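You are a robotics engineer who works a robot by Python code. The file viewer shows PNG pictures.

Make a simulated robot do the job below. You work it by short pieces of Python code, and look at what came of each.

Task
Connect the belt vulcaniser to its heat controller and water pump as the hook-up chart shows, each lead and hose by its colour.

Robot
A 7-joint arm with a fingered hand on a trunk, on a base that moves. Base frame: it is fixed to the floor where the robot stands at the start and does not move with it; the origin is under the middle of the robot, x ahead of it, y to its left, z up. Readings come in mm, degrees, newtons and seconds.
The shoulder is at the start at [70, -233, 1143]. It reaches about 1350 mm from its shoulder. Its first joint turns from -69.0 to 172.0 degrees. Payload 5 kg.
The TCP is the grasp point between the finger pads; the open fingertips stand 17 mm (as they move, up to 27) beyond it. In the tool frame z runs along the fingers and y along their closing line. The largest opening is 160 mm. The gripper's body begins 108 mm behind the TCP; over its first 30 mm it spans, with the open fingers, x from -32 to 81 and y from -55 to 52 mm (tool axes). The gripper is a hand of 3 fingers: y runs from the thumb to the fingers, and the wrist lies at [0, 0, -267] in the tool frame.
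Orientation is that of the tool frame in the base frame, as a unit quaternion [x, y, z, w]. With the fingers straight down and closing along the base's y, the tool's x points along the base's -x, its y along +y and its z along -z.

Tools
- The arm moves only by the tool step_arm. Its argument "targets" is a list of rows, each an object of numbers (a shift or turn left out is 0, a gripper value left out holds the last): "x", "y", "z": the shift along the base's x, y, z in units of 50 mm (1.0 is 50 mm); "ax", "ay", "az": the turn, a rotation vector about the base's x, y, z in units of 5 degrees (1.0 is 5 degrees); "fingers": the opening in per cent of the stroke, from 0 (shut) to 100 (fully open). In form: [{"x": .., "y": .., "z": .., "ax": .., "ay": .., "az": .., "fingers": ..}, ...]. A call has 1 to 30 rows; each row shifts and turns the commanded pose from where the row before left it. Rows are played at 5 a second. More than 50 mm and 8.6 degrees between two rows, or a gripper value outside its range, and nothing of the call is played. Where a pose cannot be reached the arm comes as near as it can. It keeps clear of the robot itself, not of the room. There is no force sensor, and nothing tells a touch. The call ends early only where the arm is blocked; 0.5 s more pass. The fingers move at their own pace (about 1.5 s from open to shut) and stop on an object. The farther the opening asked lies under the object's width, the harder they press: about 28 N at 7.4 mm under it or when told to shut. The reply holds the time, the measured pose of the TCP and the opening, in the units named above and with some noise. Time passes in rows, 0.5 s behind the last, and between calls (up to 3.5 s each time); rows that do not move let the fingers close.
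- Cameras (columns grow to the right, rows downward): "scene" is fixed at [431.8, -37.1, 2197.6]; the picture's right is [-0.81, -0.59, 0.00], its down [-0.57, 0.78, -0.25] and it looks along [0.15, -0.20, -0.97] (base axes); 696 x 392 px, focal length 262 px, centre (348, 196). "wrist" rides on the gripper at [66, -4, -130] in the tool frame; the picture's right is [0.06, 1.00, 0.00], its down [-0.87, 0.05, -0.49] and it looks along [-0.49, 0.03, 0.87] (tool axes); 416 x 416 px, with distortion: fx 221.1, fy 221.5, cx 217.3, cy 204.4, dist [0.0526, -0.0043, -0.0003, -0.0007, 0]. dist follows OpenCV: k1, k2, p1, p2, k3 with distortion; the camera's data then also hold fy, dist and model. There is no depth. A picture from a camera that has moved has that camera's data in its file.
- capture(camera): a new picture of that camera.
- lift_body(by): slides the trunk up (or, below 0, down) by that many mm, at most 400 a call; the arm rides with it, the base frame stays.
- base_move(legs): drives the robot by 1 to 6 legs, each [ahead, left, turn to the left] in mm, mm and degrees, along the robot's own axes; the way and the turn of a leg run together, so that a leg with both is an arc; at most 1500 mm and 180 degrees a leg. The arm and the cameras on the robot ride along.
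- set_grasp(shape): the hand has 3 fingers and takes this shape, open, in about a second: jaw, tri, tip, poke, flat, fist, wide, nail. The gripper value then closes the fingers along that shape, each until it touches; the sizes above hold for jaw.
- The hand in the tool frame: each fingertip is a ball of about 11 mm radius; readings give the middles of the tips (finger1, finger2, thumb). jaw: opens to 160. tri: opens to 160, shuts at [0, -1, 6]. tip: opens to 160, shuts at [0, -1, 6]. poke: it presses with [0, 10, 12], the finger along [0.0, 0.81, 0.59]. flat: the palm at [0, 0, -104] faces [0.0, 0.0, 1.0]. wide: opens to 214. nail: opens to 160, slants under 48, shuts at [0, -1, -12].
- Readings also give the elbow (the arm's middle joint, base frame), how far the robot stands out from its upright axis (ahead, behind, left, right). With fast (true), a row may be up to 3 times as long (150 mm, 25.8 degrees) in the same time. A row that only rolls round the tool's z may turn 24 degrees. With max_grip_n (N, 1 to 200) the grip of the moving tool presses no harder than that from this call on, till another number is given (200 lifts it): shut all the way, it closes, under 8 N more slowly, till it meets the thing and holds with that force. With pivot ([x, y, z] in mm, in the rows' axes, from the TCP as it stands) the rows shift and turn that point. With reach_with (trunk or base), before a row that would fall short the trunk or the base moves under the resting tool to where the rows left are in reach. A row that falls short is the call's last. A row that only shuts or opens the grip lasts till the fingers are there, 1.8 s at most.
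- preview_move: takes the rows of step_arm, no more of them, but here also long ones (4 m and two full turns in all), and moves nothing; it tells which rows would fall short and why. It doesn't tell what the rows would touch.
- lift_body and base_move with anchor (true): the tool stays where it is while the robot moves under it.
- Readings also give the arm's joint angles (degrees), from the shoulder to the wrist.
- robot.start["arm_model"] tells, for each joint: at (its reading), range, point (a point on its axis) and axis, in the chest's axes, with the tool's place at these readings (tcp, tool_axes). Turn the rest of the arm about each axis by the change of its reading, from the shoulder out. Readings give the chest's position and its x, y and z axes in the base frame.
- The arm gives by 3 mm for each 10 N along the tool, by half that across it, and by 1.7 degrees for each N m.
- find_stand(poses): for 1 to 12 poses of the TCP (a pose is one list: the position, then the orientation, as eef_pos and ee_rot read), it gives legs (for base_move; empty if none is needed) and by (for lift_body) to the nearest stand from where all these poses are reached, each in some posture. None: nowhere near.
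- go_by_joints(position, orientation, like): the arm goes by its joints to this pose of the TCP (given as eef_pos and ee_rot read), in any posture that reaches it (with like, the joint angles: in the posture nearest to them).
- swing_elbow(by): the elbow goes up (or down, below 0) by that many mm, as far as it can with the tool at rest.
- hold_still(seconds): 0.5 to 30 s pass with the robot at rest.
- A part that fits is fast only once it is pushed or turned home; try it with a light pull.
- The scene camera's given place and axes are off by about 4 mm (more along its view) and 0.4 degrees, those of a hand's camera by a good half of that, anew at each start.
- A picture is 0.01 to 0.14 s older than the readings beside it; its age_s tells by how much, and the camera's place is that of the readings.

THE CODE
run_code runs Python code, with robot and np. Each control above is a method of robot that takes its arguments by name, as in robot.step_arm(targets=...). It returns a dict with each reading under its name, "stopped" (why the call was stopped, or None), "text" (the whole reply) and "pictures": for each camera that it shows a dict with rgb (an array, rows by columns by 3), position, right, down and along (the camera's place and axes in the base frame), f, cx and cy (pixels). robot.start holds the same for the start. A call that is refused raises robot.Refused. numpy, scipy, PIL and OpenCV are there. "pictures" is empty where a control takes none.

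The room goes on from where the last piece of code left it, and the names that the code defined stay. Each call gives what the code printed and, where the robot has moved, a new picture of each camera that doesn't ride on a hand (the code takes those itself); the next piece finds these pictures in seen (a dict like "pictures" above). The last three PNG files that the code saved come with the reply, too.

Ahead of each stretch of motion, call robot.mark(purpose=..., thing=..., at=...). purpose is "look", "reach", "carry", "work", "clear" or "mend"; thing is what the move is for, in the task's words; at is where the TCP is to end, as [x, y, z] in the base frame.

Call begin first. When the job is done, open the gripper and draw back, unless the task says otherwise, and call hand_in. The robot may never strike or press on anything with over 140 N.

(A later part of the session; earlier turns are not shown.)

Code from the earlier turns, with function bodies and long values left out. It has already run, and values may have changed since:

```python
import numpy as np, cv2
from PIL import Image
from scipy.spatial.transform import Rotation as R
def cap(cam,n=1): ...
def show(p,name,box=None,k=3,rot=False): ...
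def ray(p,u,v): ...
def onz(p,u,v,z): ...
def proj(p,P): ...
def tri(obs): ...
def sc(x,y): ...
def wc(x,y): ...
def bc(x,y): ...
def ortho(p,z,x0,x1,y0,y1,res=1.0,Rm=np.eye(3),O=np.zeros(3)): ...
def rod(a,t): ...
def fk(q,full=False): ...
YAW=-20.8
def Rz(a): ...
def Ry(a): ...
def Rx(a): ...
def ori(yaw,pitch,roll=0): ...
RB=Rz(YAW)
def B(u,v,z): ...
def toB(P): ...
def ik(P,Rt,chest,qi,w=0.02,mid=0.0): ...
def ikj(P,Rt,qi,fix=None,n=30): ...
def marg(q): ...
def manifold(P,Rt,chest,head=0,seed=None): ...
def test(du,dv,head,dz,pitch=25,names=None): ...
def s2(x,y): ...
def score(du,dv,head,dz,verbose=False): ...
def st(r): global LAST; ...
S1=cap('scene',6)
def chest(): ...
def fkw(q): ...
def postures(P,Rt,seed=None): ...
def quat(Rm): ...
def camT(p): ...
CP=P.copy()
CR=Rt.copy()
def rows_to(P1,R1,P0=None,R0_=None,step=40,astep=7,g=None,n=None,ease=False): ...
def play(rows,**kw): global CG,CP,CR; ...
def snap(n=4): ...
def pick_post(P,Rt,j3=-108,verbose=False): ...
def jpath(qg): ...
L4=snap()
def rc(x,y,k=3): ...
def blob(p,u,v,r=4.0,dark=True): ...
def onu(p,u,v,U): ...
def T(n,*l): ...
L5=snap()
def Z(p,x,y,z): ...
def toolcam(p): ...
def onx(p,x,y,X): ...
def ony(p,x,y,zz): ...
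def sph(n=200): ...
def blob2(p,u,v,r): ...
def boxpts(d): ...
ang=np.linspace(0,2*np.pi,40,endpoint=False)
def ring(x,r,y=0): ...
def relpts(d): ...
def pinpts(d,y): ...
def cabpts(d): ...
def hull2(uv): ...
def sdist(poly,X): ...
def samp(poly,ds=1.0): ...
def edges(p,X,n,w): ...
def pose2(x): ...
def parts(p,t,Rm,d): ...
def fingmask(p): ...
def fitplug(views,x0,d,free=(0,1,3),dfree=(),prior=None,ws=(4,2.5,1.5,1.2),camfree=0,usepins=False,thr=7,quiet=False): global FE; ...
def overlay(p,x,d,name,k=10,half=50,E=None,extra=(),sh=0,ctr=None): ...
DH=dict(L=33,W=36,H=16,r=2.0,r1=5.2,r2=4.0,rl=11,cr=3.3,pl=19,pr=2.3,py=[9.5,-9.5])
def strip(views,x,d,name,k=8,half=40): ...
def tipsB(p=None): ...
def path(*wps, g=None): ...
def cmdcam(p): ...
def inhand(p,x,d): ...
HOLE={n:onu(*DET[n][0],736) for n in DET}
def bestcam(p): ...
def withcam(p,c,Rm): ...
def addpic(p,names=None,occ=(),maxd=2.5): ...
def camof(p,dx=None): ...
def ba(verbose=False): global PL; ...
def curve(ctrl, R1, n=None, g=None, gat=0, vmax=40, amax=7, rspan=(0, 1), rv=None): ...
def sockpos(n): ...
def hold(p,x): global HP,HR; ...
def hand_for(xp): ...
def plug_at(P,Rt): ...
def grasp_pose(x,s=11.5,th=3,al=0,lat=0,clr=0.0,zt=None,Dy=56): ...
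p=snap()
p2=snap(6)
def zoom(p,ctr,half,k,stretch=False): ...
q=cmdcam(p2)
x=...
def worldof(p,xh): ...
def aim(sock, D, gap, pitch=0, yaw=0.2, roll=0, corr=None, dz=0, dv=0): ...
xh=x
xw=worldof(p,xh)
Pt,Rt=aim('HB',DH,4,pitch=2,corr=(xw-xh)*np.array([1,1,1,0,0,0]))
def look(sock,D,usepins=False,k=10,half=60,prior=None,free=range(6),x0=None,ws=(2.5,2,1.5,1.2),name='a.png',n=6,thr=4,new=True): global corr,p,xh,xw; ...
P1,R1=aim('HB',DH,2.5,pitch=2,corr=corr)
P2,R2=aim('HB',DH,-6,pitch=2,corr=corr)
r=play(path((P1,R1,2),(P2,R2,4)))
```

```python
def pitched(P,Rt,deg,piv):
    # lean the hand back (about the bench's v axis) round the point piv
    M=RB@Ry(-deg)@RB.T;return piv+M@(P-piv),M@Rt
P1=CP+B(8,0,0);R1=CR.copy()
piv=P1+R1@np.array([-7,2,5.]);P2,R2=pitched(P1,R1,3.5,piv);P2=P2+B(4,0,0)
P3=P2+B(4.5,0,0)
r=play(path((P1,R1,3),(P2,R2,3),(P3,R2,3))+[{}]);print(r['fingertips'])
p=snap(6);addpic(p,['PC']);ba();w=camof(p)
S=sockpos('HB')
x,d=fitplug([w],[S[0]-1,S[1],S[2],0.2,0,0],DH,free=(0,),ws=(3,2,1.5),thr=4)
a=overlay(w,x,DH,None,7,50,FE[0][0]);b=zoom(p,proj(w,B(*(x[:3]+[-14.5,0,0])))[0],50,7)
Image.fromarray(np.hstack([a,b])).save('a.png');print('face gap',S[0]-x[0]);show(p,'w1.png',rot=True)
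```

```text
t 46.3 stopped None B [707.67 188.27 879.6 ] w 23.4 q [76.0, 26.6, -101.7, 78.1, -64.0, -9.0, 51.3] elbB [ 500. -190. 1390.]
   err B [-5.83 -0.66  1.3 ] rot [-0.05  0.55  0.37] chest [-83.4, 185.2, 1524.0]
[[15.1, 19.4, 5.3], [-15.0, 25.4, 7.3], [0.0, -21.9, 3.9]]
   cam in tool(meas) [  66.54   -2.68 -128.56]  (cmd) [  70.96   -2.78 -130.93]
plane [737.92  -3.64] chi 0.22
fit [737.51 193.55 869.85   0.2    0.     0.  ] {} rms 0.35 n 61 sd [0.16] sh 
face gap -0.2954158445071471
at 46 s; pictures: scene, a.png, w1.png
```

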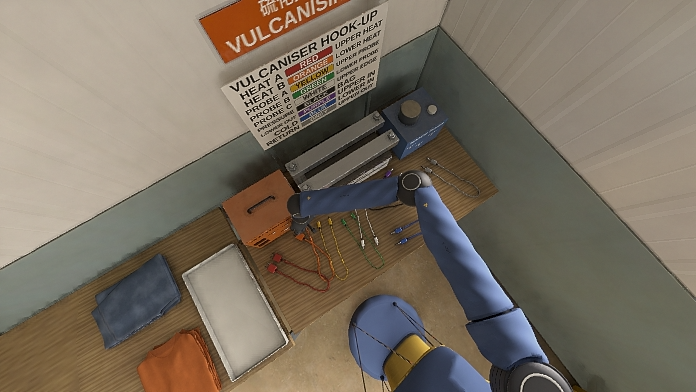

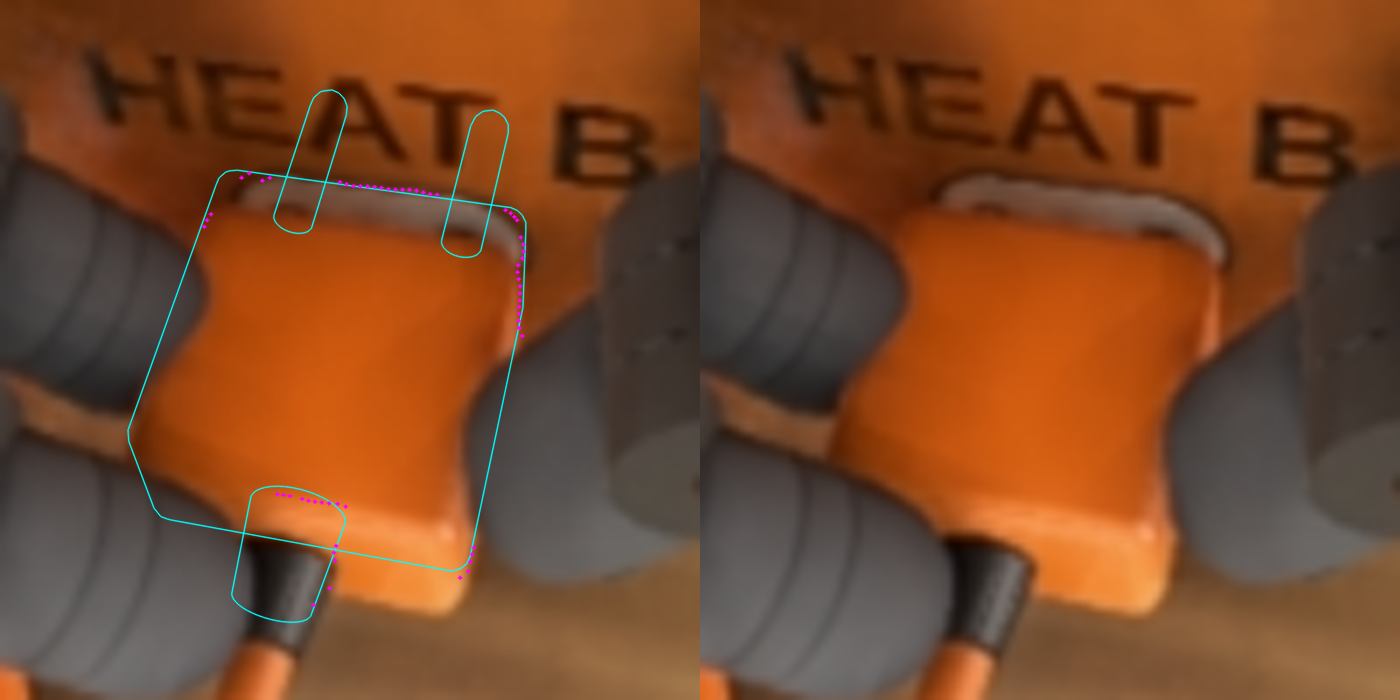

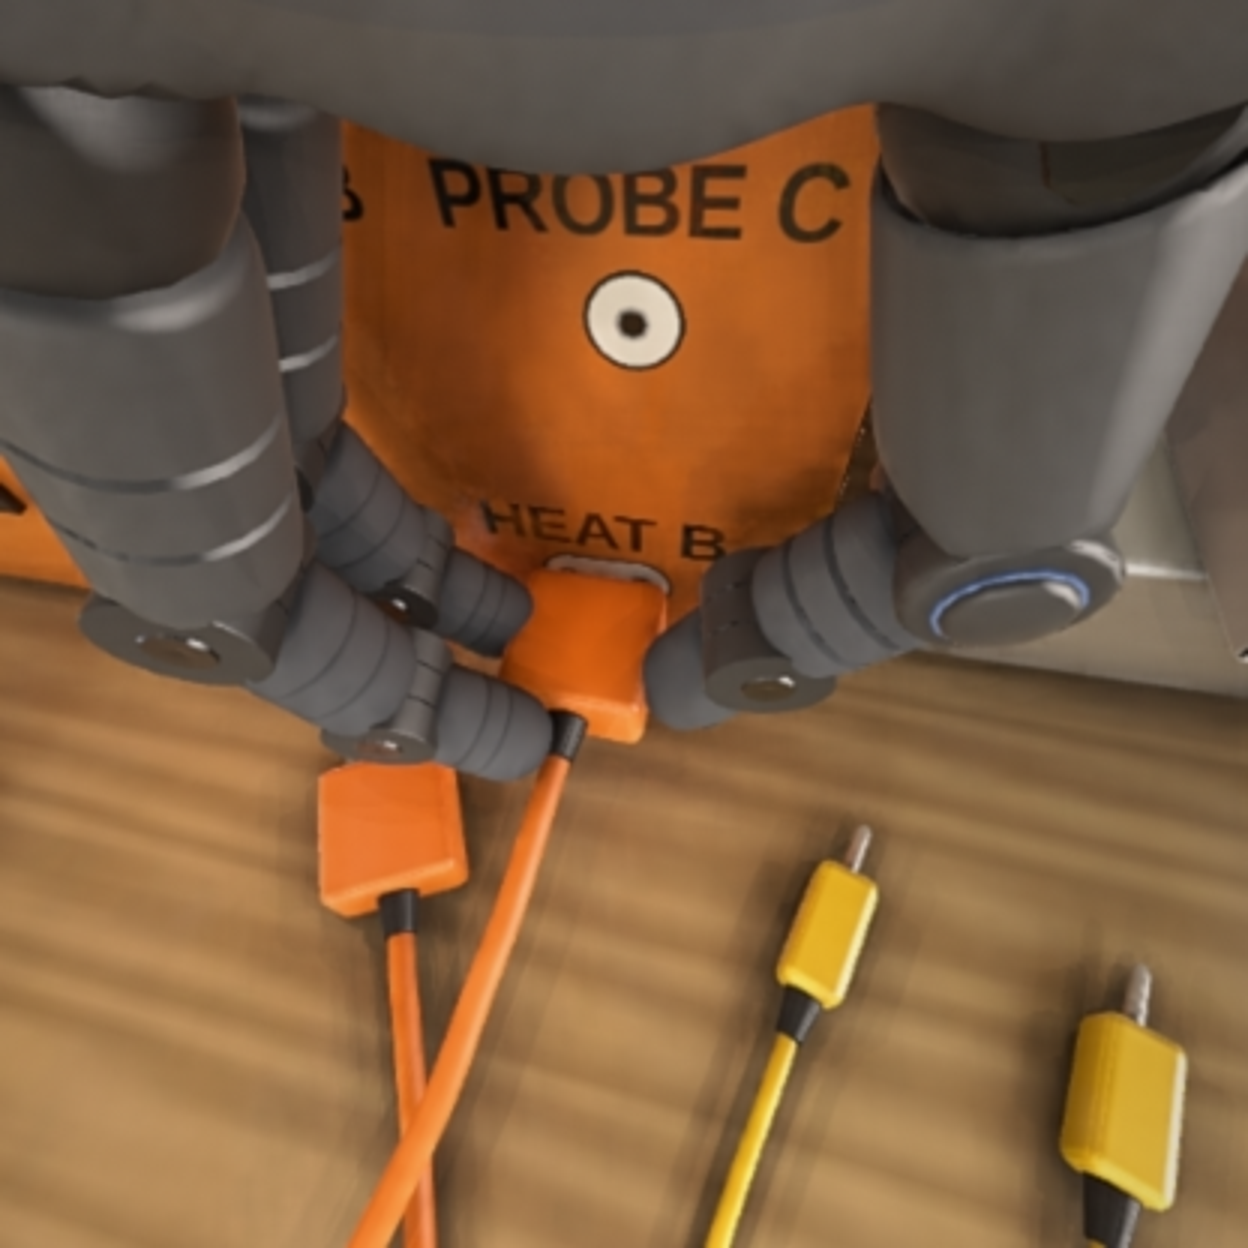

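```python
x,d=fitplug([w],[S[0]-6.5,S[1],S[2],0.2,0,0],DH,free=(0,),ws=(3,2,1.5),thr=4);print('face gap',S[0]-x[0])
x,d=fitplug([w],x,DH,free=(0,1,2,3,4),ws=(2,1.5),thr=4);print(x[:3]-S)
xh,d=fitplug([cmdcam(p)],x+[5,0,-1,0,0,0],DH,free=range(5),ws=(3,2,1.5),thr=4);inhand(p,xh,DH)
overlay(w,x,DH,'a.png',9,50,FE[0][0])
S3=cap('scene',8)
im=zoom(S3,(298,215),36,16)[::-1,::-1].copy()
Rm=p['R'];c0=p['pos']
def dr(im,P,col,x0=298-36,y0=215-36,k=16):
    uv=((proj(S3,P)-[x0,y0]+0.5)*k).astype(np.int32);cv2.polylines(im,[uv],True,col,1)
for z,col in ((-108,(0,255,0)),(-167,(0,255,255))):
    dr(im,c0+np.array([[-32,-55,z],[32,-55,z],[32,52,z],[-32,52,z]])@Rm.T,col)
for z in (1040,1060): dr(im,np.array([B(737,144,z),B(737,450,z)]),(255,255,0))
Image.fromarray(im).save('b.png')
print('theta',np.degrees(np.arcsin(toB(Rm[:,2])[0])))
for nm,v in [('palm corner',(-32,-55,-108)),('palm corner2',(-32,52,-108)),('palm c top',(-32,-55,-138)),('flange',(-34.5,-5.8,-150)),('F2',(-25.4,23.7,7)),('thumbPIP',(-17,-60,-58))]: print(nm,toB(c0+Rm@np.array(v,float)))
print('ctrl top',toB(tri([(L4,*rc(330,124)),(L4,*rc(330,124))][:1]+[(L5,*rc(330,123))])[0]) if 0 else onu(L4,*rc(330,124),737),onu(L4,*rc(850,139),737))
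```

```text
fit [732.59 193.55 869.85   0.2    0.     0.  ] {} rms 0.25 n 94 sd [0.07] sh 
face gap 4.622908239744675
fit [733.33 193.42 869.29  -0.28   2.5    0.  ] {} rms 0.19 n 97 sd [0.33 0.18 0.47 0.42 0.88] sh 
[-3.88 -0.13 -0.56]
fit [739.33 193.4  869.3   -0.55   3.06   0.  ] {} rms 0.19 n 97 sd [0.34 0.18 0.47 0.42 0.88] sh 
   tips in plug frame [[-43.5, 12.2, 6.4], [-14.8, 23.4, 5.5], [-21.5, -25.9, 4.7]]
theta 2.9459656730120405
palm corner [743.13 130.53 985.06]
palm corner2 [724.56 235.6  993.03]
palm c top [ 741.59  127.99 1014.91]
flange [ 734.89  175.72 1030.68]
F2 [728.89 216.42 876.05]
thumbPIP [731.82 127.31 933.95]
ctrl top [ 737.    369.4  1047.83] [ 737.    213.34 1047.82]
at 46 s; pictures: a.png, b.png
```

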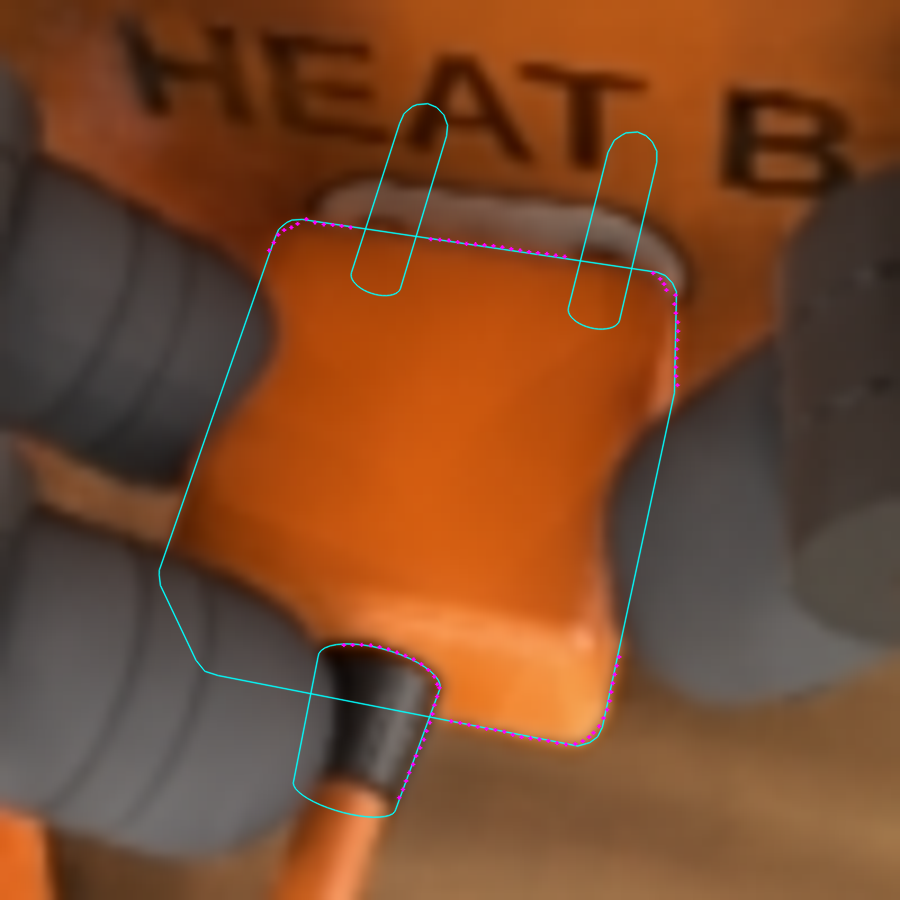

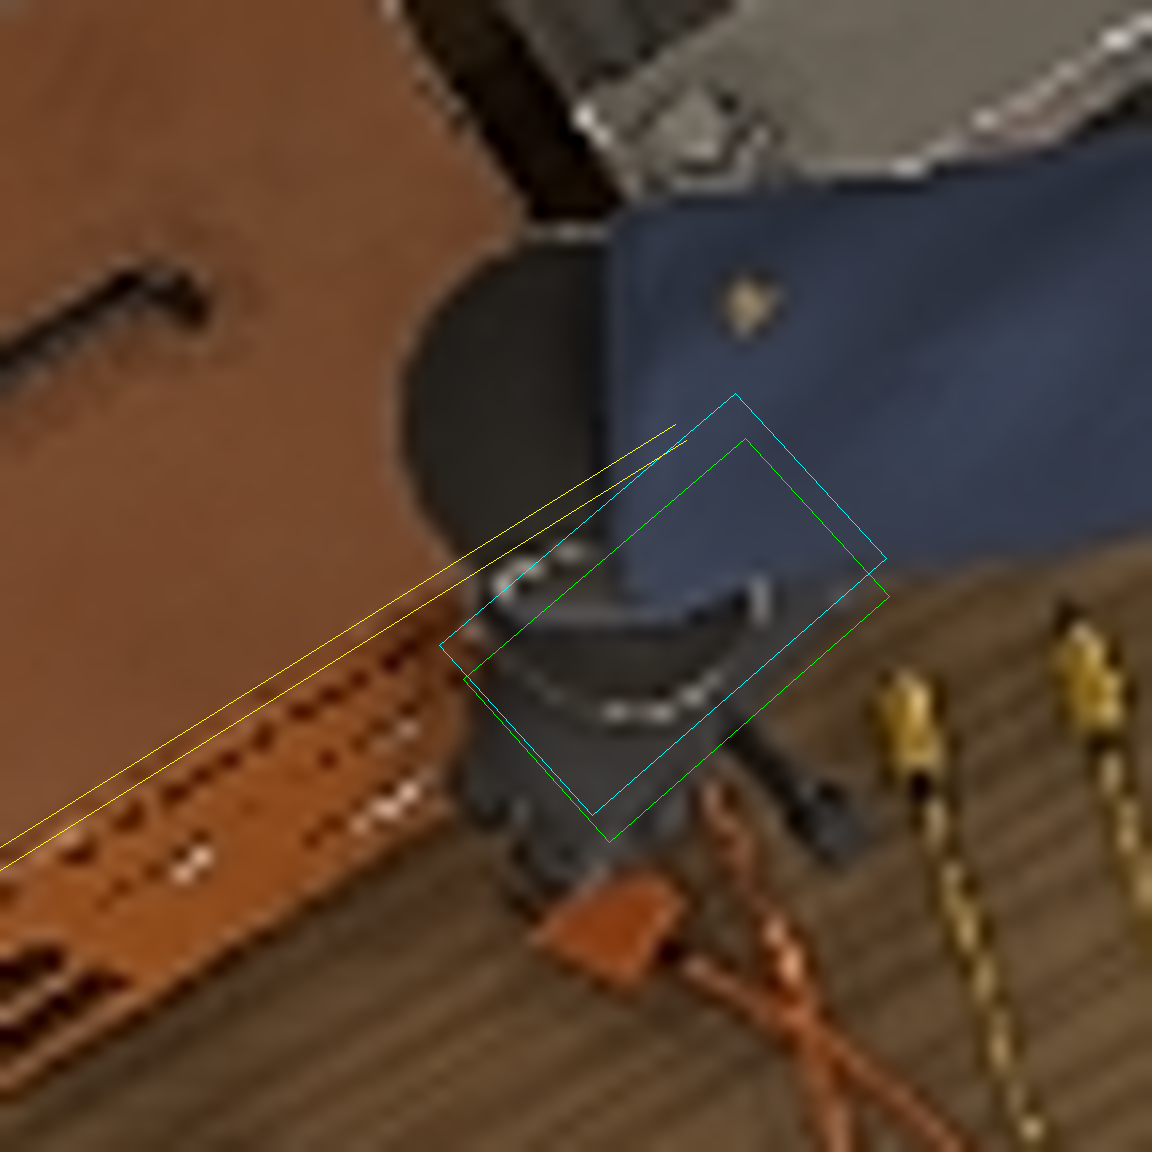

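```python
def seat(sock,D,g0,ref=None,name='a.png',thr=4,k=7,n=6):
    global p,xs
    p=snap(n);S=sockpos(sock)
    t,Rm=pose2([S[0]-g0,S[1],S[2],0,0,0]);p['c0'],p['R0']=bestcam(p);p['dx']=np.zeros(6);pa=parts(camof(p),t,Rm,D)
    names=[n_ for n_ in HOLE if not n_.startswith(sock) and n_ not in DONE]
    addpic(p,names,occ=[pa['body'],pa['rel'],pa['cab']])
    if p['obs']: ba()
    w=camof(p);best=None
    for g in (g0-3,g0,g0+3):
        x,d=fitplug([w],[S[0]-g,S[1],S[2],0.2,0,0],D,free=(0,),ws=(2.5,1.5),thr=thr,quiet=True);sc_=sum(e[2].sum() for e in FE[0][0])
        if best is None or sc_>best[0]: best=(sc_,x)
    x=best[1];print('   holes',list(p['obs']),'face gap (1 dof)',round(S[0]-x[0],2))
    xs,d=fitplug([w],x,D,free=(0,1,2,3,4),ws=(2,1.5),thr=thr,prior={1:(S[1],0.5),2:(S[2],0.4),3:(0.2,2),4:(0,2)});print('   face-sock',xs[:3]-S,xs[3:])
    tp=np.array(p['r']['fingertips'])@p['R'].T+p['pos'];t,Rm=pose2(xs);print('   tips in plug',((tp-t)@Rm).round(1).tolist())
    a=overlay(w,xs,D,None,k,50,FE[0][0]);b=zoom(p,proj(w,t+Rm@np.array([-D['L']/2+3,0,0]))[0],50,k)
    Image.fromarray(np.hstack([a,b])).save(name)
DONE=[]
r=play(rows_to(CP+B(4,0,0),CR,n=4)+[{}],max_grip_n=26);print(r['fingertips'])
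seat('HB',DH,2)
```

```text
t 47.4 stopped None B [710.74 189.76 879.2 ] w 23.0 q [76.0, 26.5, -101.7, 77.6, -63.9, -8.8, 50.9] elbB [ 500. -190. 1390.]
   err B [-6.75  0.83  0.9 ] rot [0.09 0.48 0.26] chest [-83.4, 185.5, 1524.0]
[[14.1, 18.4, 5.0], [-15.0, 25.4, 7.3], [0.3, -21.2, 4.1]]
   cam in tool(meas) [  66.17   -5.3  -129.9 ]  (cmd) [  71.52   -3.96 -131.67]
plane [737.8   -3.56] chi 0.23
   holes ['PC'] face gap (1 dof) 0.91
fit [736.98 193.37 869.18  -0.28   1.67   0.  ] {} rms 0.19 n 95 sd [0.32 0.15 0.44 0.36 0.89] sh 
   face-sock [-0.23 -0.18 -0.67] [-0.28  1.67  0.  ]
   tips in plug [[-42.9, 12.3, 6.8], [-15.4, 24.4, 6.2], [-22.4, -24.2, 5.0]]
at 47 s; pictures: scene, a.png
```

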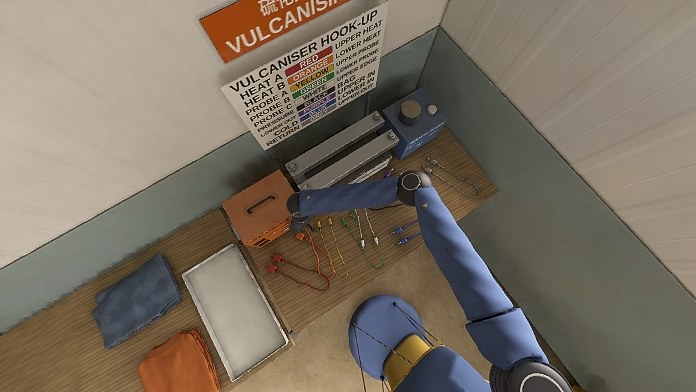

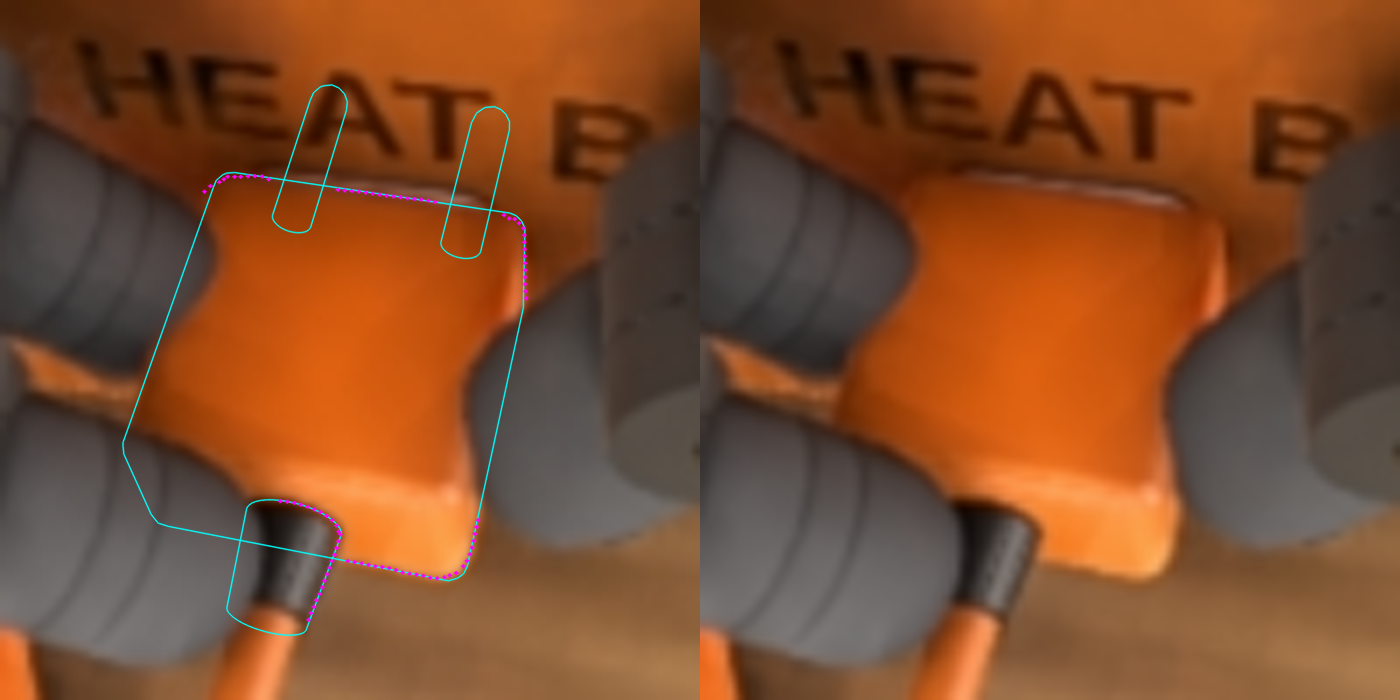

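```python
r=play(rows_to(CP+B(2.5,0,0),CR,n=2)+[{}]);print(r['fingertips'])
seat('HB',DH,0)
```

```text
t 48.1 stopped None B [710.93 189.83 879.2 ] w 23.3 q [76.0, 26.4, -101.7, 77.3, -63.9, -8.7, 50.7] elbB [ 494. -190. 1392.]
   err B [-9.07  0.9   0.9 ] rot [0.09 0.47 0.38] chest [-84.0, 185.2, 1523.9]
[[14.1, 18.4, 5.0], [-15.0, 25.4, 7.3], [0.3, -21.2, 4.1]]
   cam in tool(meas) [  66.17   -5.25 -129.91]  (cmd) [  73.77   -3.6  -131.81]
plane [737.71  -3.51] chi 0.23
   holes ['PC'] face gap (1 dof) 0.79
fit [736.94 193.45 869.27  -0.21   1.5    0.  ] {} rms 0.19 n 93 sd [0.32 0.15 0.45 0.36 0.88] sh 
   face-sock [-0.17 -0.17 -0.65] [-0.21  1.5   0.  ]
   tips in plug [[-42.7, 12.3, 6.5], [-15.2, 24.4, 6.0], [-22.2, -24.2, 4.8]]
at 48 s; pictures: scene, a.png
```

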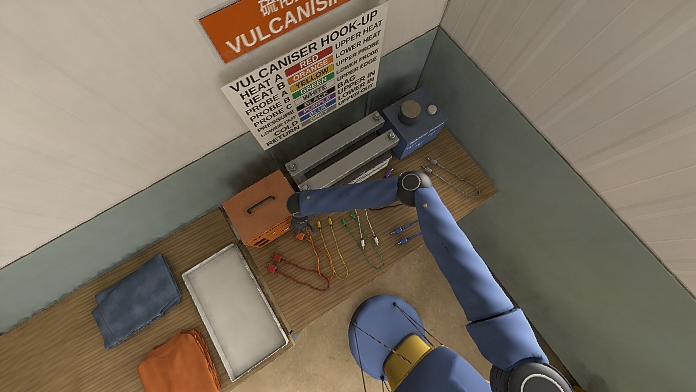

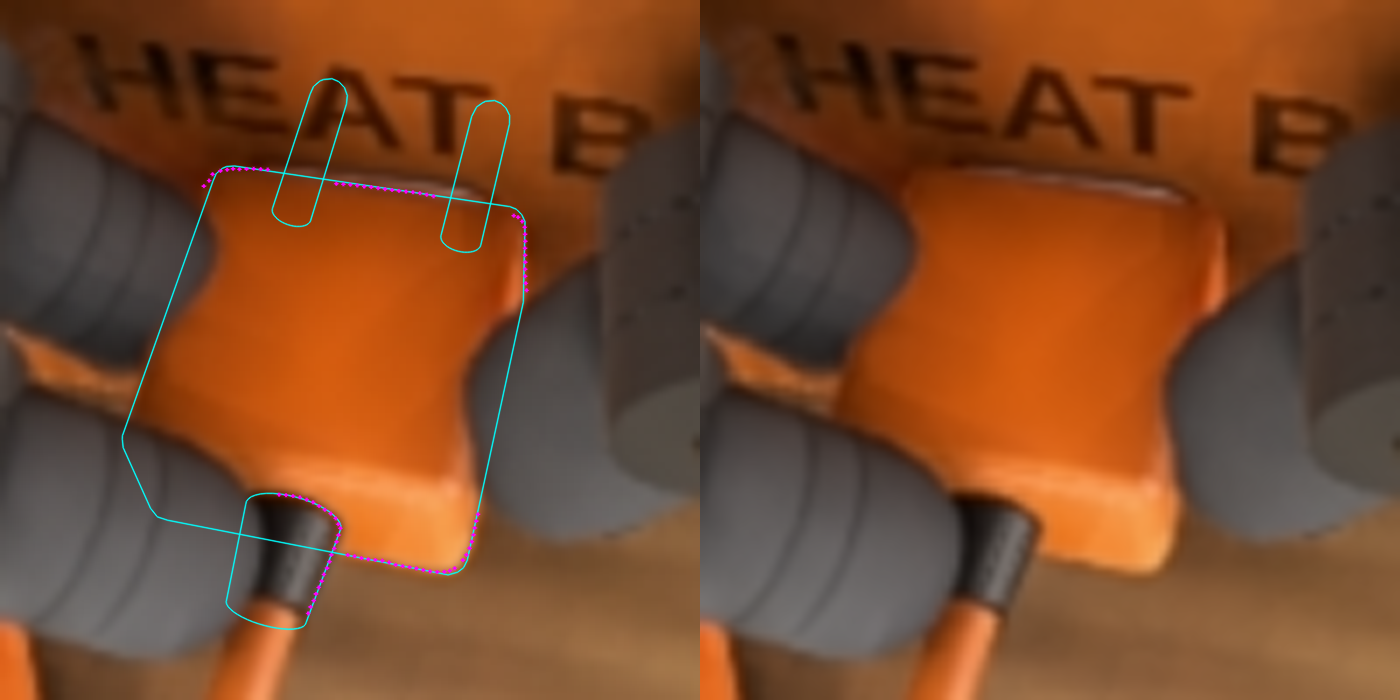

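```python
robot.mark(purpose='work',thing='orange lead, light pull on the plug in HEAT B',at=(CP+B(-11,0,0)).tolist())
r=play(rows_to(CP+B(-11,0,0),CR,n=3));print(r['fingertips'])
seat('HB',DH,0)
```

```text
t 49.1 stopped None B [710.13 189.95 879.3 ] w 22.9 q [75.9, 26.9, -101.5, 78.6, -63.9, -9.7, 51.6] elbB [ 497. -197. 1391.]
   err B [1.14 1.02 1.  ] rot [0.16 0.27 0.03] chest [-78.5, 183.3, 1522.6]
[[14.1, 18.4, 5.0], [-15.0, 25.4, 7.3], [0.3, -21.2, 4.1]]
   cam in tool(meas) [  66.64   -4.47 -129.06]  (cmd) [  64.74   -4.03 -130.16]
plane [737.53  -3.32] chi 0.25
   holes ['PC'] face gap (1 dof) 0.8
fit [737.07 193.68 869.07  -0.35   1.65   0.  ] {} rms 0.22 n 96 sd [0.35 0.14 0.49 0.35 0.89] sh 
   face-sock [ 0.04 -0.   -0.91] [-0.35  1.65  0.  ]
   tips in plug [[-43.5, 12.2, 6.9], [-16.0, 24.2, 6.4], [-23.2, -24.4, 5.2]]
at 49 s; pictures: scene, a.png
```

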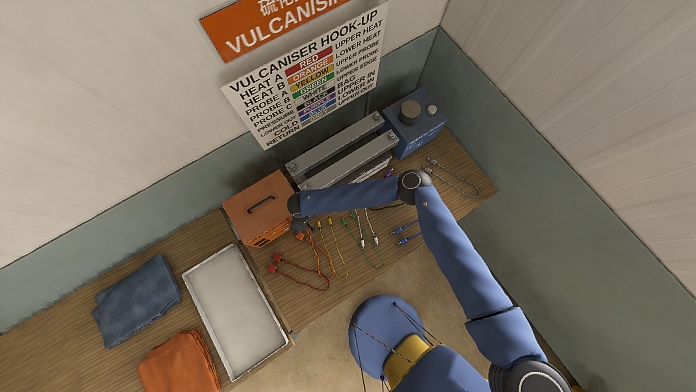

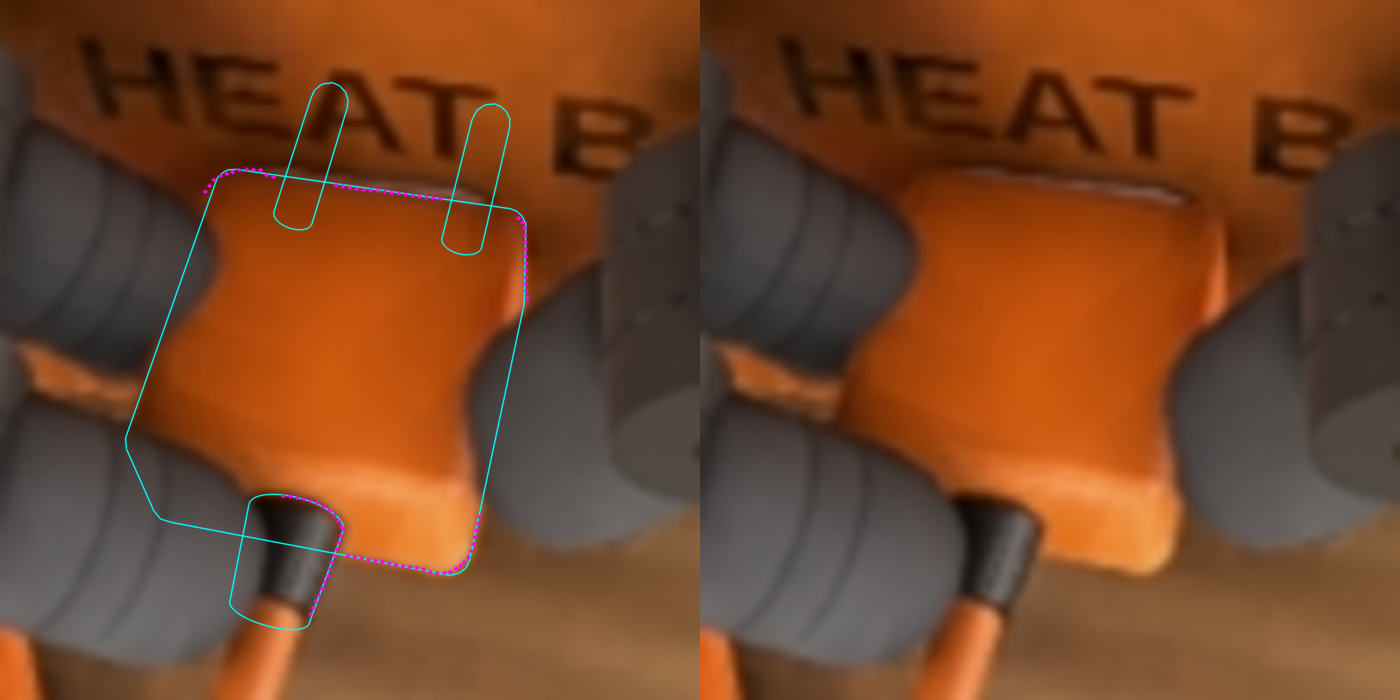

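```python
DONE+=['HB1','HB2']
Rm=R.from_quat([0.088,0.996,0.001,-0.001]).as_matrix();c0=np.array([440.6,-344.0,1289.2])
cc=proj(S1,c0+Rm@[0,0,-90])[0];x0,y0=int(cc[0]-36),int(cc[1]-36)
q=dict(S1);q['f32']=255*(S1['f32']/255)**0.6
im=zoom(q,cc,36,16)[::-1,::-1].copy()
def dr(im,P,col,S=S1,k=16):
    uv=((proj(S,P)-[x0,y0]+0.5)*k).astype(np.int32);cv2.polylines(im,[uv],True,col,1)
for z,col in ((-108,(0,255,0)),(-138,(255,0,0))):
    dr(im,c0+np.array([[-32,-55,z],[32,-55,z],[32,52,z],[-32,52,z]])@Rm.T,col)
dr(im,c0+np.c_[35*np.cos(ang),35*np.sin(ang),np.full(40,-167)]@Rm.T,(0,255,255))
Image.fromarray(im).save('b.png')
w=camof(p)
print(toB(onz(w,*rc(392,902),830)),toB(onz(w,*rc(400,932),830)))
show(p,'w1.png',rot=True)
```

```text
[661.4  233.55 830.  ] [655.39 228.78 830.  ]
at 49 s; pictures: b.png, w1.png
```

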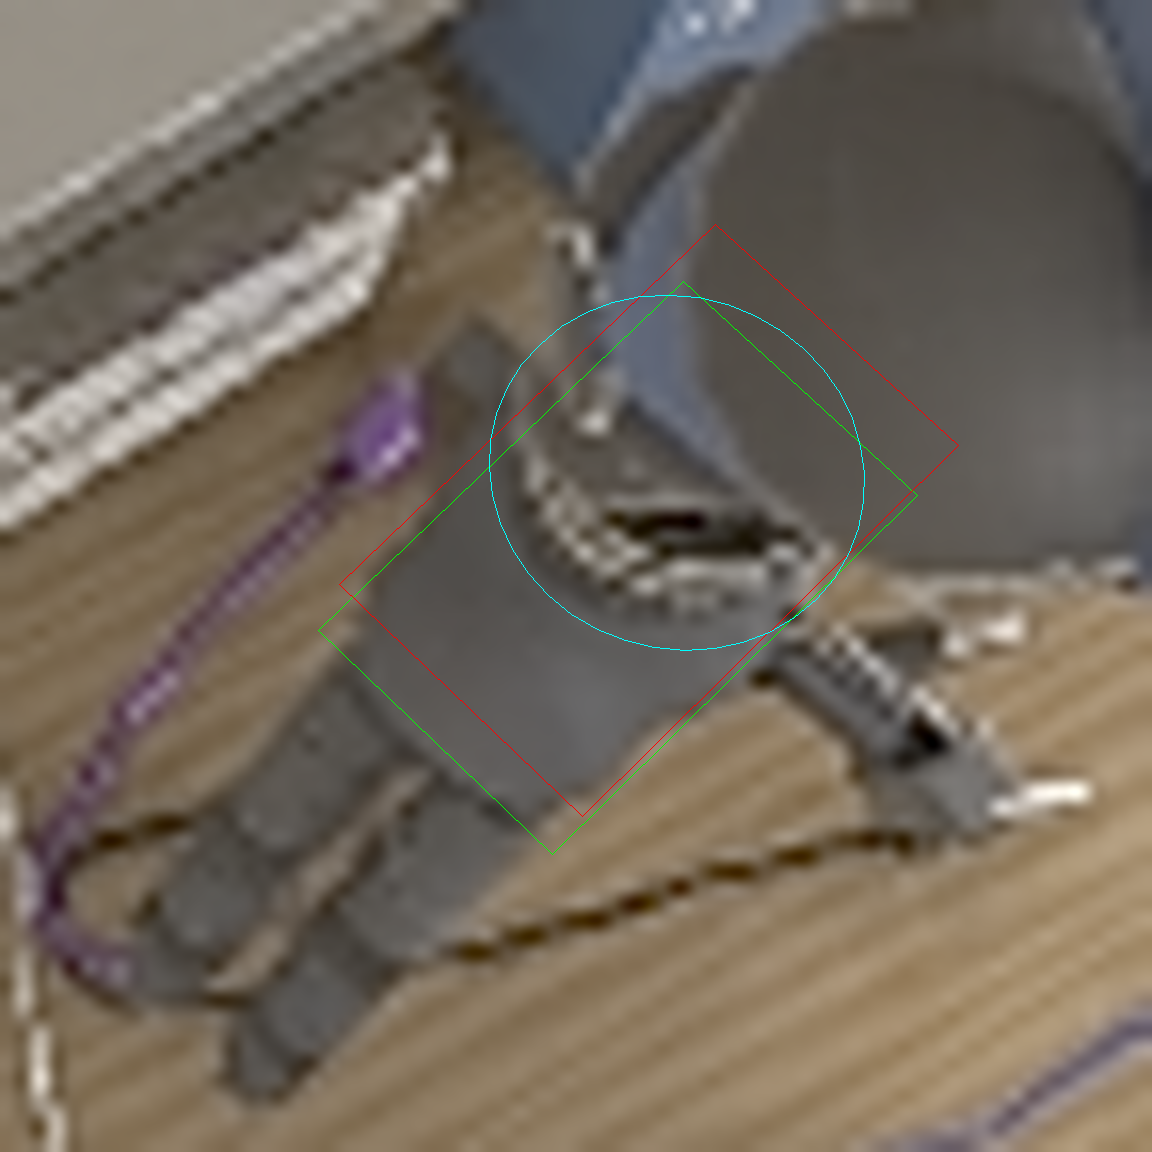

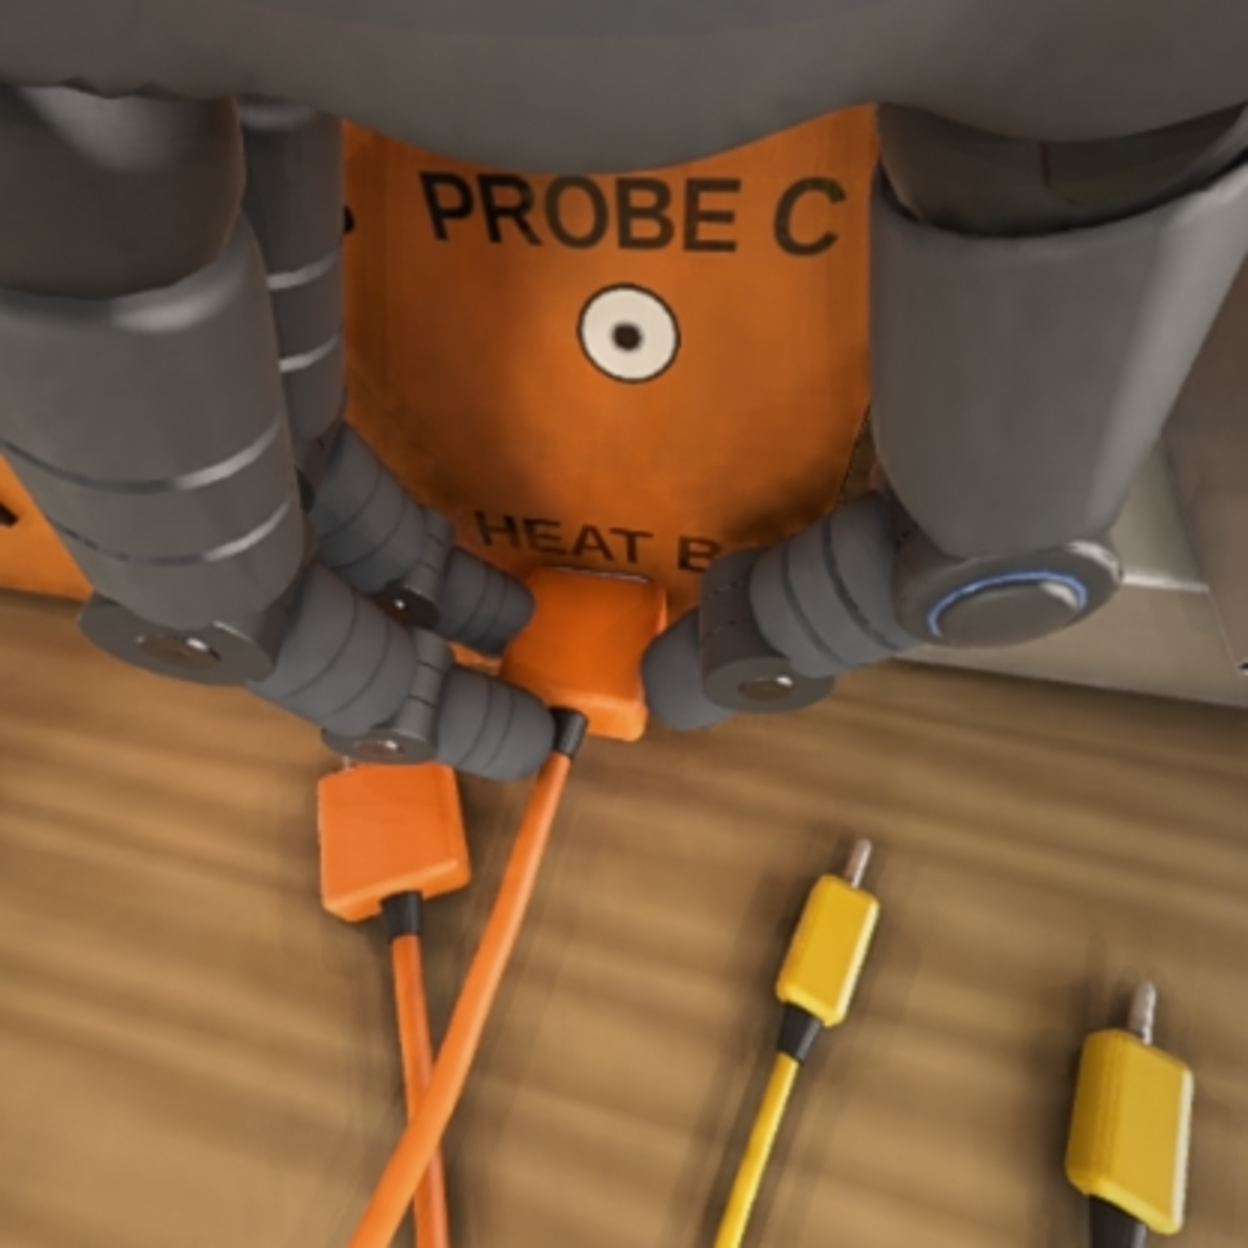

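```python
xo2,d=fitplug([w],[692,249,830,27,0,0],DH,ws=(6,4,2.5,1.5,1.2));overlay(w,xo2,DH,'a.png',8,50,FE[0][0])
def handcaps(op):
    yf=10.4+op/2;yt=11.6+op/2;caps=[]
    for xx in (15,-15):
        tip=np.array([xx,yf,6.4]);dip=np.array([xx,np.interp(yf,[8,34.5,90],[25,50.5,87]),-15.5]);pip=np.array([xx,np.interp(yf,[8,34.5,90],[47,60,70]),-55]);bs=np.array([xx,42,-104.])
        caps+=[(tip,dip,10.8),(dip,pip,12.5),(pip,bs,14.5)]
    tip=np.array([0,-yt,5]);dip=np.array([0,-np.interp(yt,[9,37,92],[22,47.5,87.5]),-18]);pip=np.array([0,-np.interp(yt,[9,37,92],[48,62,68]),-60]);bs=np.array([0,-42,-104.])
    caps+=[(tip,dip,12),(dip,pip,14),(pip,bs,17)]
    return caps
def boxdist(X,x,d,extra=True):
    t,Rm=pose2(x);Y=(X-t)@Rm
    c=np.array([-d['L']/2,0,0]);h=np.array([d['L']/2,d['W']/2,d['H']/2]);qq=np.abs(Y-c)-h
    db=np.linalg.norm(np.maximum(qq,0),axis=1)+np.minimum(qq.max(1),0)
    xx=np.clip(Y[:,0],-d['L']-d['rl'],-d['L']);dr_=np.linalg.norm(Y-np.c_[xx,0*xx,0*xx],axis=1)-4.3
    return np.minimum(db,dr_)
def clearance(P,Rt,op,obst):
    out=[]
    for x,d in obst:
        m=1e9
        for a,b,rr in handcaps(op):
            X=P+(a+np.linspace(0,1,12)[:,None]*(b-a))@Rt.T;m=min(m,(boxdist(X,x,d)-rr).min())
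        out.append(round(float(m),1))
    return out
SEATED=[(np.r_[sockpos('HB'),0,0,0],DH)]
for al in (9.5,5,0,-5,-10):
    for s_ in (11,15,19):
        Pg,Rg=grasp_pose(xo2,s=s_,al=al);print(al,s_,toB(Pg),[clearance(Pg+[0,0,h],Rg,37,SEATED) for h in (0,15,30,45)])
```

```text
fit [693.58 248.52 830.    28.81   0.     0.  ] {} rms 0.15 n 145 sd [0.07 0.09 0.24] sh 
9.5 11 [675.17 236.97 838.81] [[-16.0], [-13.0], [-7.9], [-4.1]]
9.5 15 [671.67 235.05 838.81] [[-14.3], [-10.0], [-4.6], [-1.0]]
9.5 19 [668.17 233.12 838.81] [[-15.6], [-11.4], [-3.6], [2.5]]
5 11 [672.89 236.39 838.7 ] [[-15.2], [-10.2], [-3.5], [-0.3]]
5 15 [669.39 234.46 838.7 ] [[-16.2], [-12.0], [-3.8], [2.6]]
5 19 [665.88 232.54 838.7 ] [[-15.8], [-12.4], [-4.0], [2.5]]
0 11 [670.44 235.79 838.58] [[-16.5], [-12.1], [-3.7], [2.9]]
0 15 [666.93 233.86 838.58] [[-13.7], [-11.2], [-3.4], [2.9]]
0 19 [663.43 231.93 838.58] [[-9.9], [-8.6], [-1.9], [3.8]]
-5 11 [668.08 235.24 838.45] [[-11.4], [-9.6], [-2.4], [3.6]]
-5 15 [664.57 233.32 838.45] [[-7.4], [-6.7], [-0.7], [4.7]]
-5 19 [661.07 231.39 838.45] [[-3.5], [-3.2], [1.8], [6.3]]
-10 11 [665.84 234.76 838.32] [[-5.1], [-4.6], [0.7], [5.7]]
-10 15 [662.34 232.83 838.32] [[-1.2], [-1.2], [3.3], [7.4]]
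-10 19 [658.83 230.9  838.32] [[2.7], [2.4], [6.2], [9.7]]
at 49 s; pictures: a.png
```

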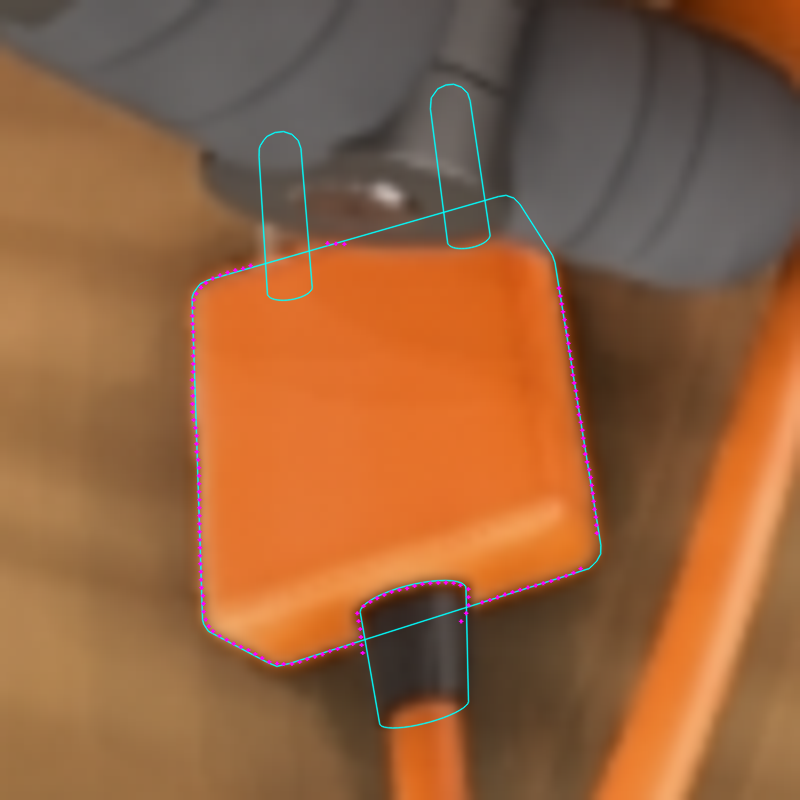

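```python
robot.mark(purpose='clear',thing='orange lead, plug in HEAT B',at=(CP+B(-10,0,28)).tolist())
r=play([dict(x=B(1,0,0)[0]/50,y=B(1,0,0)[1]/50,fingers=27),{},{}]+rows_to(CP+B(-6,0,26),CR,n=2))
Rd=ori(YAW+12,3)
th_t=np.array([0,-33.2,5]);tgt=B(676,240.5,0)
Pd=tgt-Rd@th_t;Pd[2]=852.6
print(clearance(Pd,Rd,43,SEATED),toB(Pd))
robot.mark(purpose='work',thing='orange lead, slide its free plug clear of the seated one',at=(Pd+B(-18,48,0)).tolist())
r=play(curve([Pd+B(15,-15,55),Pd+[0,0,25],Pd+[0,0,3]],Rd,vmax=25)+[dict(z=-3/50)]+rows_to(Pd+B(-18,48,0),Rd,Pd,Rd,n=5))
Pn=Pd+B(-28,14,14);Rn=ori(YAW+28,3)
robot.mark(purpose='reach',thing='orange lead, plug for LOWER HEAT',at=(Pn-[0,0,28]).tolist())
r=play(curve([CP+[0,0,14],Pn],Rn,vmax=20))
p=snap();show(p,'w1.png',rot=True)
```

```text
t 51.6 stopped None B [704.13 189.7  904.  ] w 45.5 q [77.8, 27.8, -101.6, 81.7, -65.1, -9.5, 53.9] elbB [ 497. -198. 1412.]
   err B [ 0.13  0.77 -0.3 ] rot [ 0.03 -0.12 -0.11] chest [-78.6, 183.5, 1522.3]
[14.6] [668.84 272.92 852.6 ]
t 54.6 stopped None B [649.21 320.74 852.4 ] w 42.8 q [74.9, 13.3, -103.9, 73.9, -67.4, -12.2, 59.2] elbB [ 503.  -62. 1371.]
   err B [-1.63 -0.18 -0.2 ] rot [ 0.25 -0.03 -0.14] chest [-78.8, 185.7, 1523.3]
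t 55.7 stopped None B [640.12 287.23 867.5 ] w 42.8 q [77.1, 17.5, -105.9, 80.3, -65.9, -11.3, 45.0] elbB [ 508. -106. 1392.]
   err B [-0.72  0.31  0.9 ] rot [ 0.33 -0.08  0.03] chest [-79.5, 186.9, 1523.6]
   cam in tool(meas) [  67.57   -4.16 -130.03]  (cmd) [  68.53   -4.15 -130.67]
at 56 s; pictures: scene, w1.png
```

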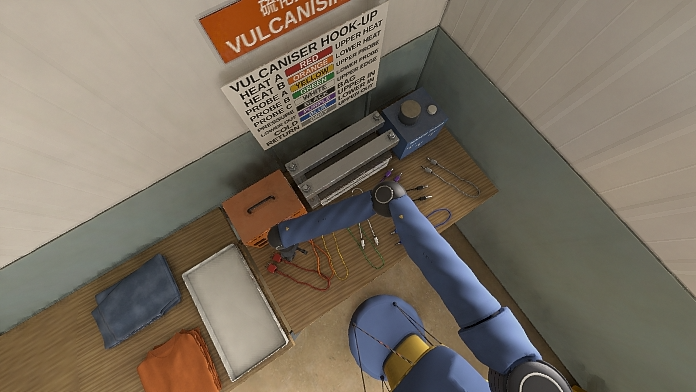

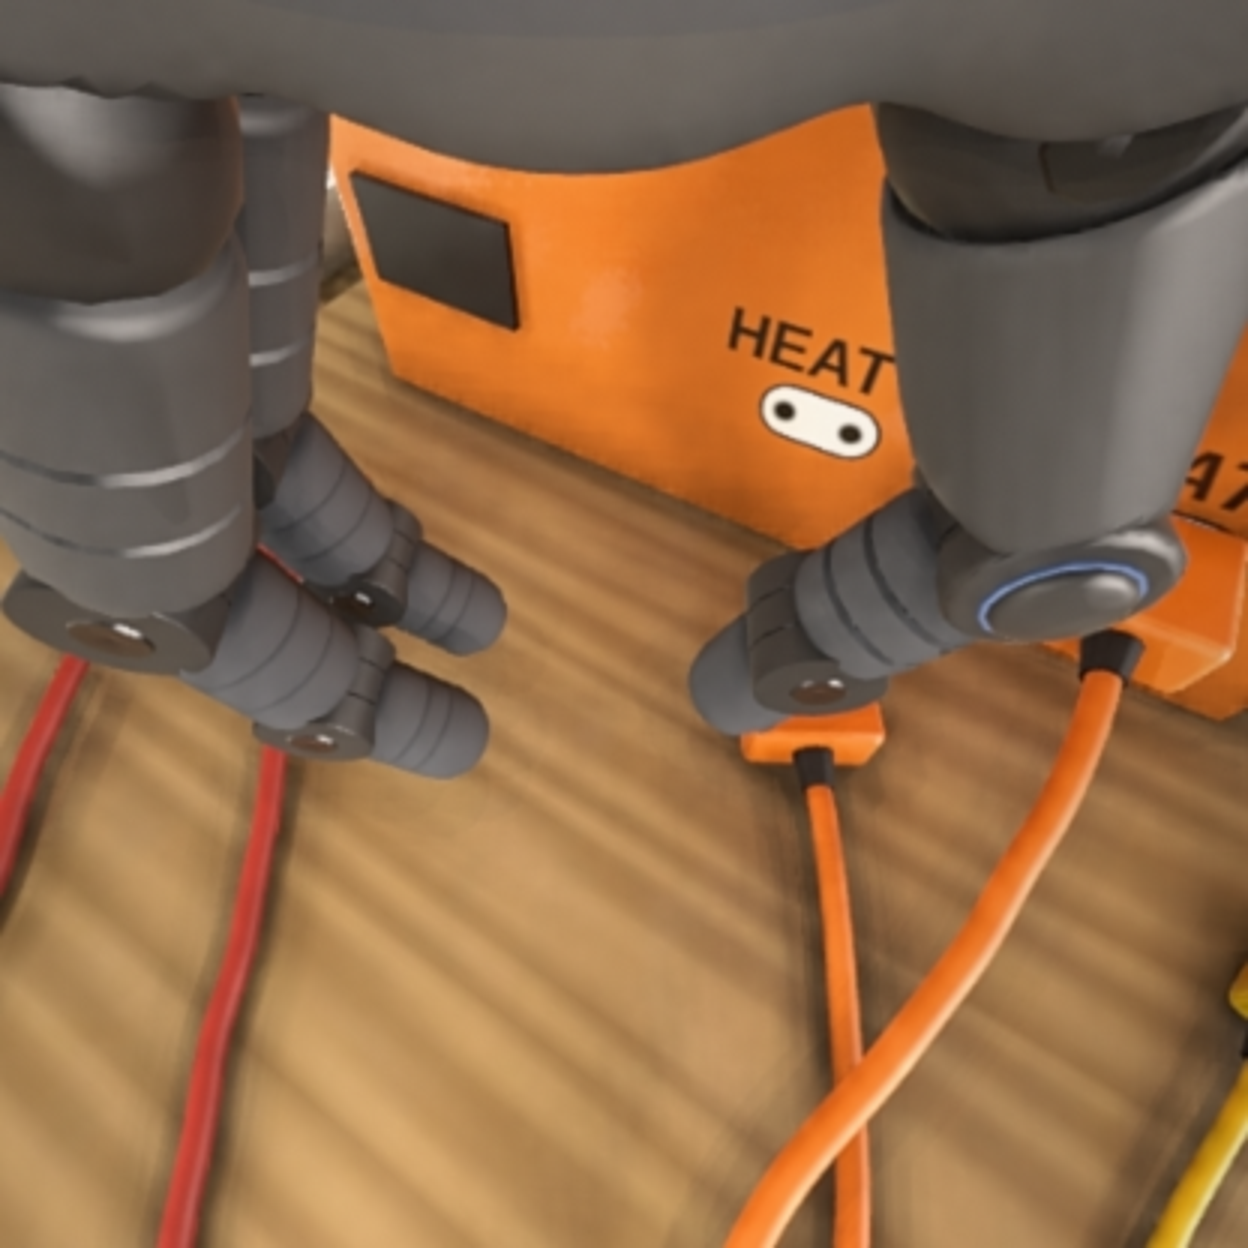

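```python
addpic(p,['HA1','HA2']);ba();w=camof(p)
print(xo2,toB(onz(w,*rc(813,756),830)),toB(onz(w,*rc(820,785),830)))
x,d=fitplug([w],xo2,DH,ws=(8,6,4,2.5,1.5,1.2));overlay(w,x,DH,'a.png',8,50,FE[0][0])
S4=cap('scene',6);show(S4,'b.png',(240,190,400,310),9)
```

```text
plane [737.65  -3.85] chi 0.25
[693.58 248.52 830.    28.81   0.     0.  ] [664.89 234.77 830.  ] [658.42 230.4  830.  ]
fit [695.72 253.07 830.    30.61   0.     0.  ] {} rms 0.18 n 77 sd [0.14 0.18 0.41] sh
at 56 s; pictures: a.png, b.png
```

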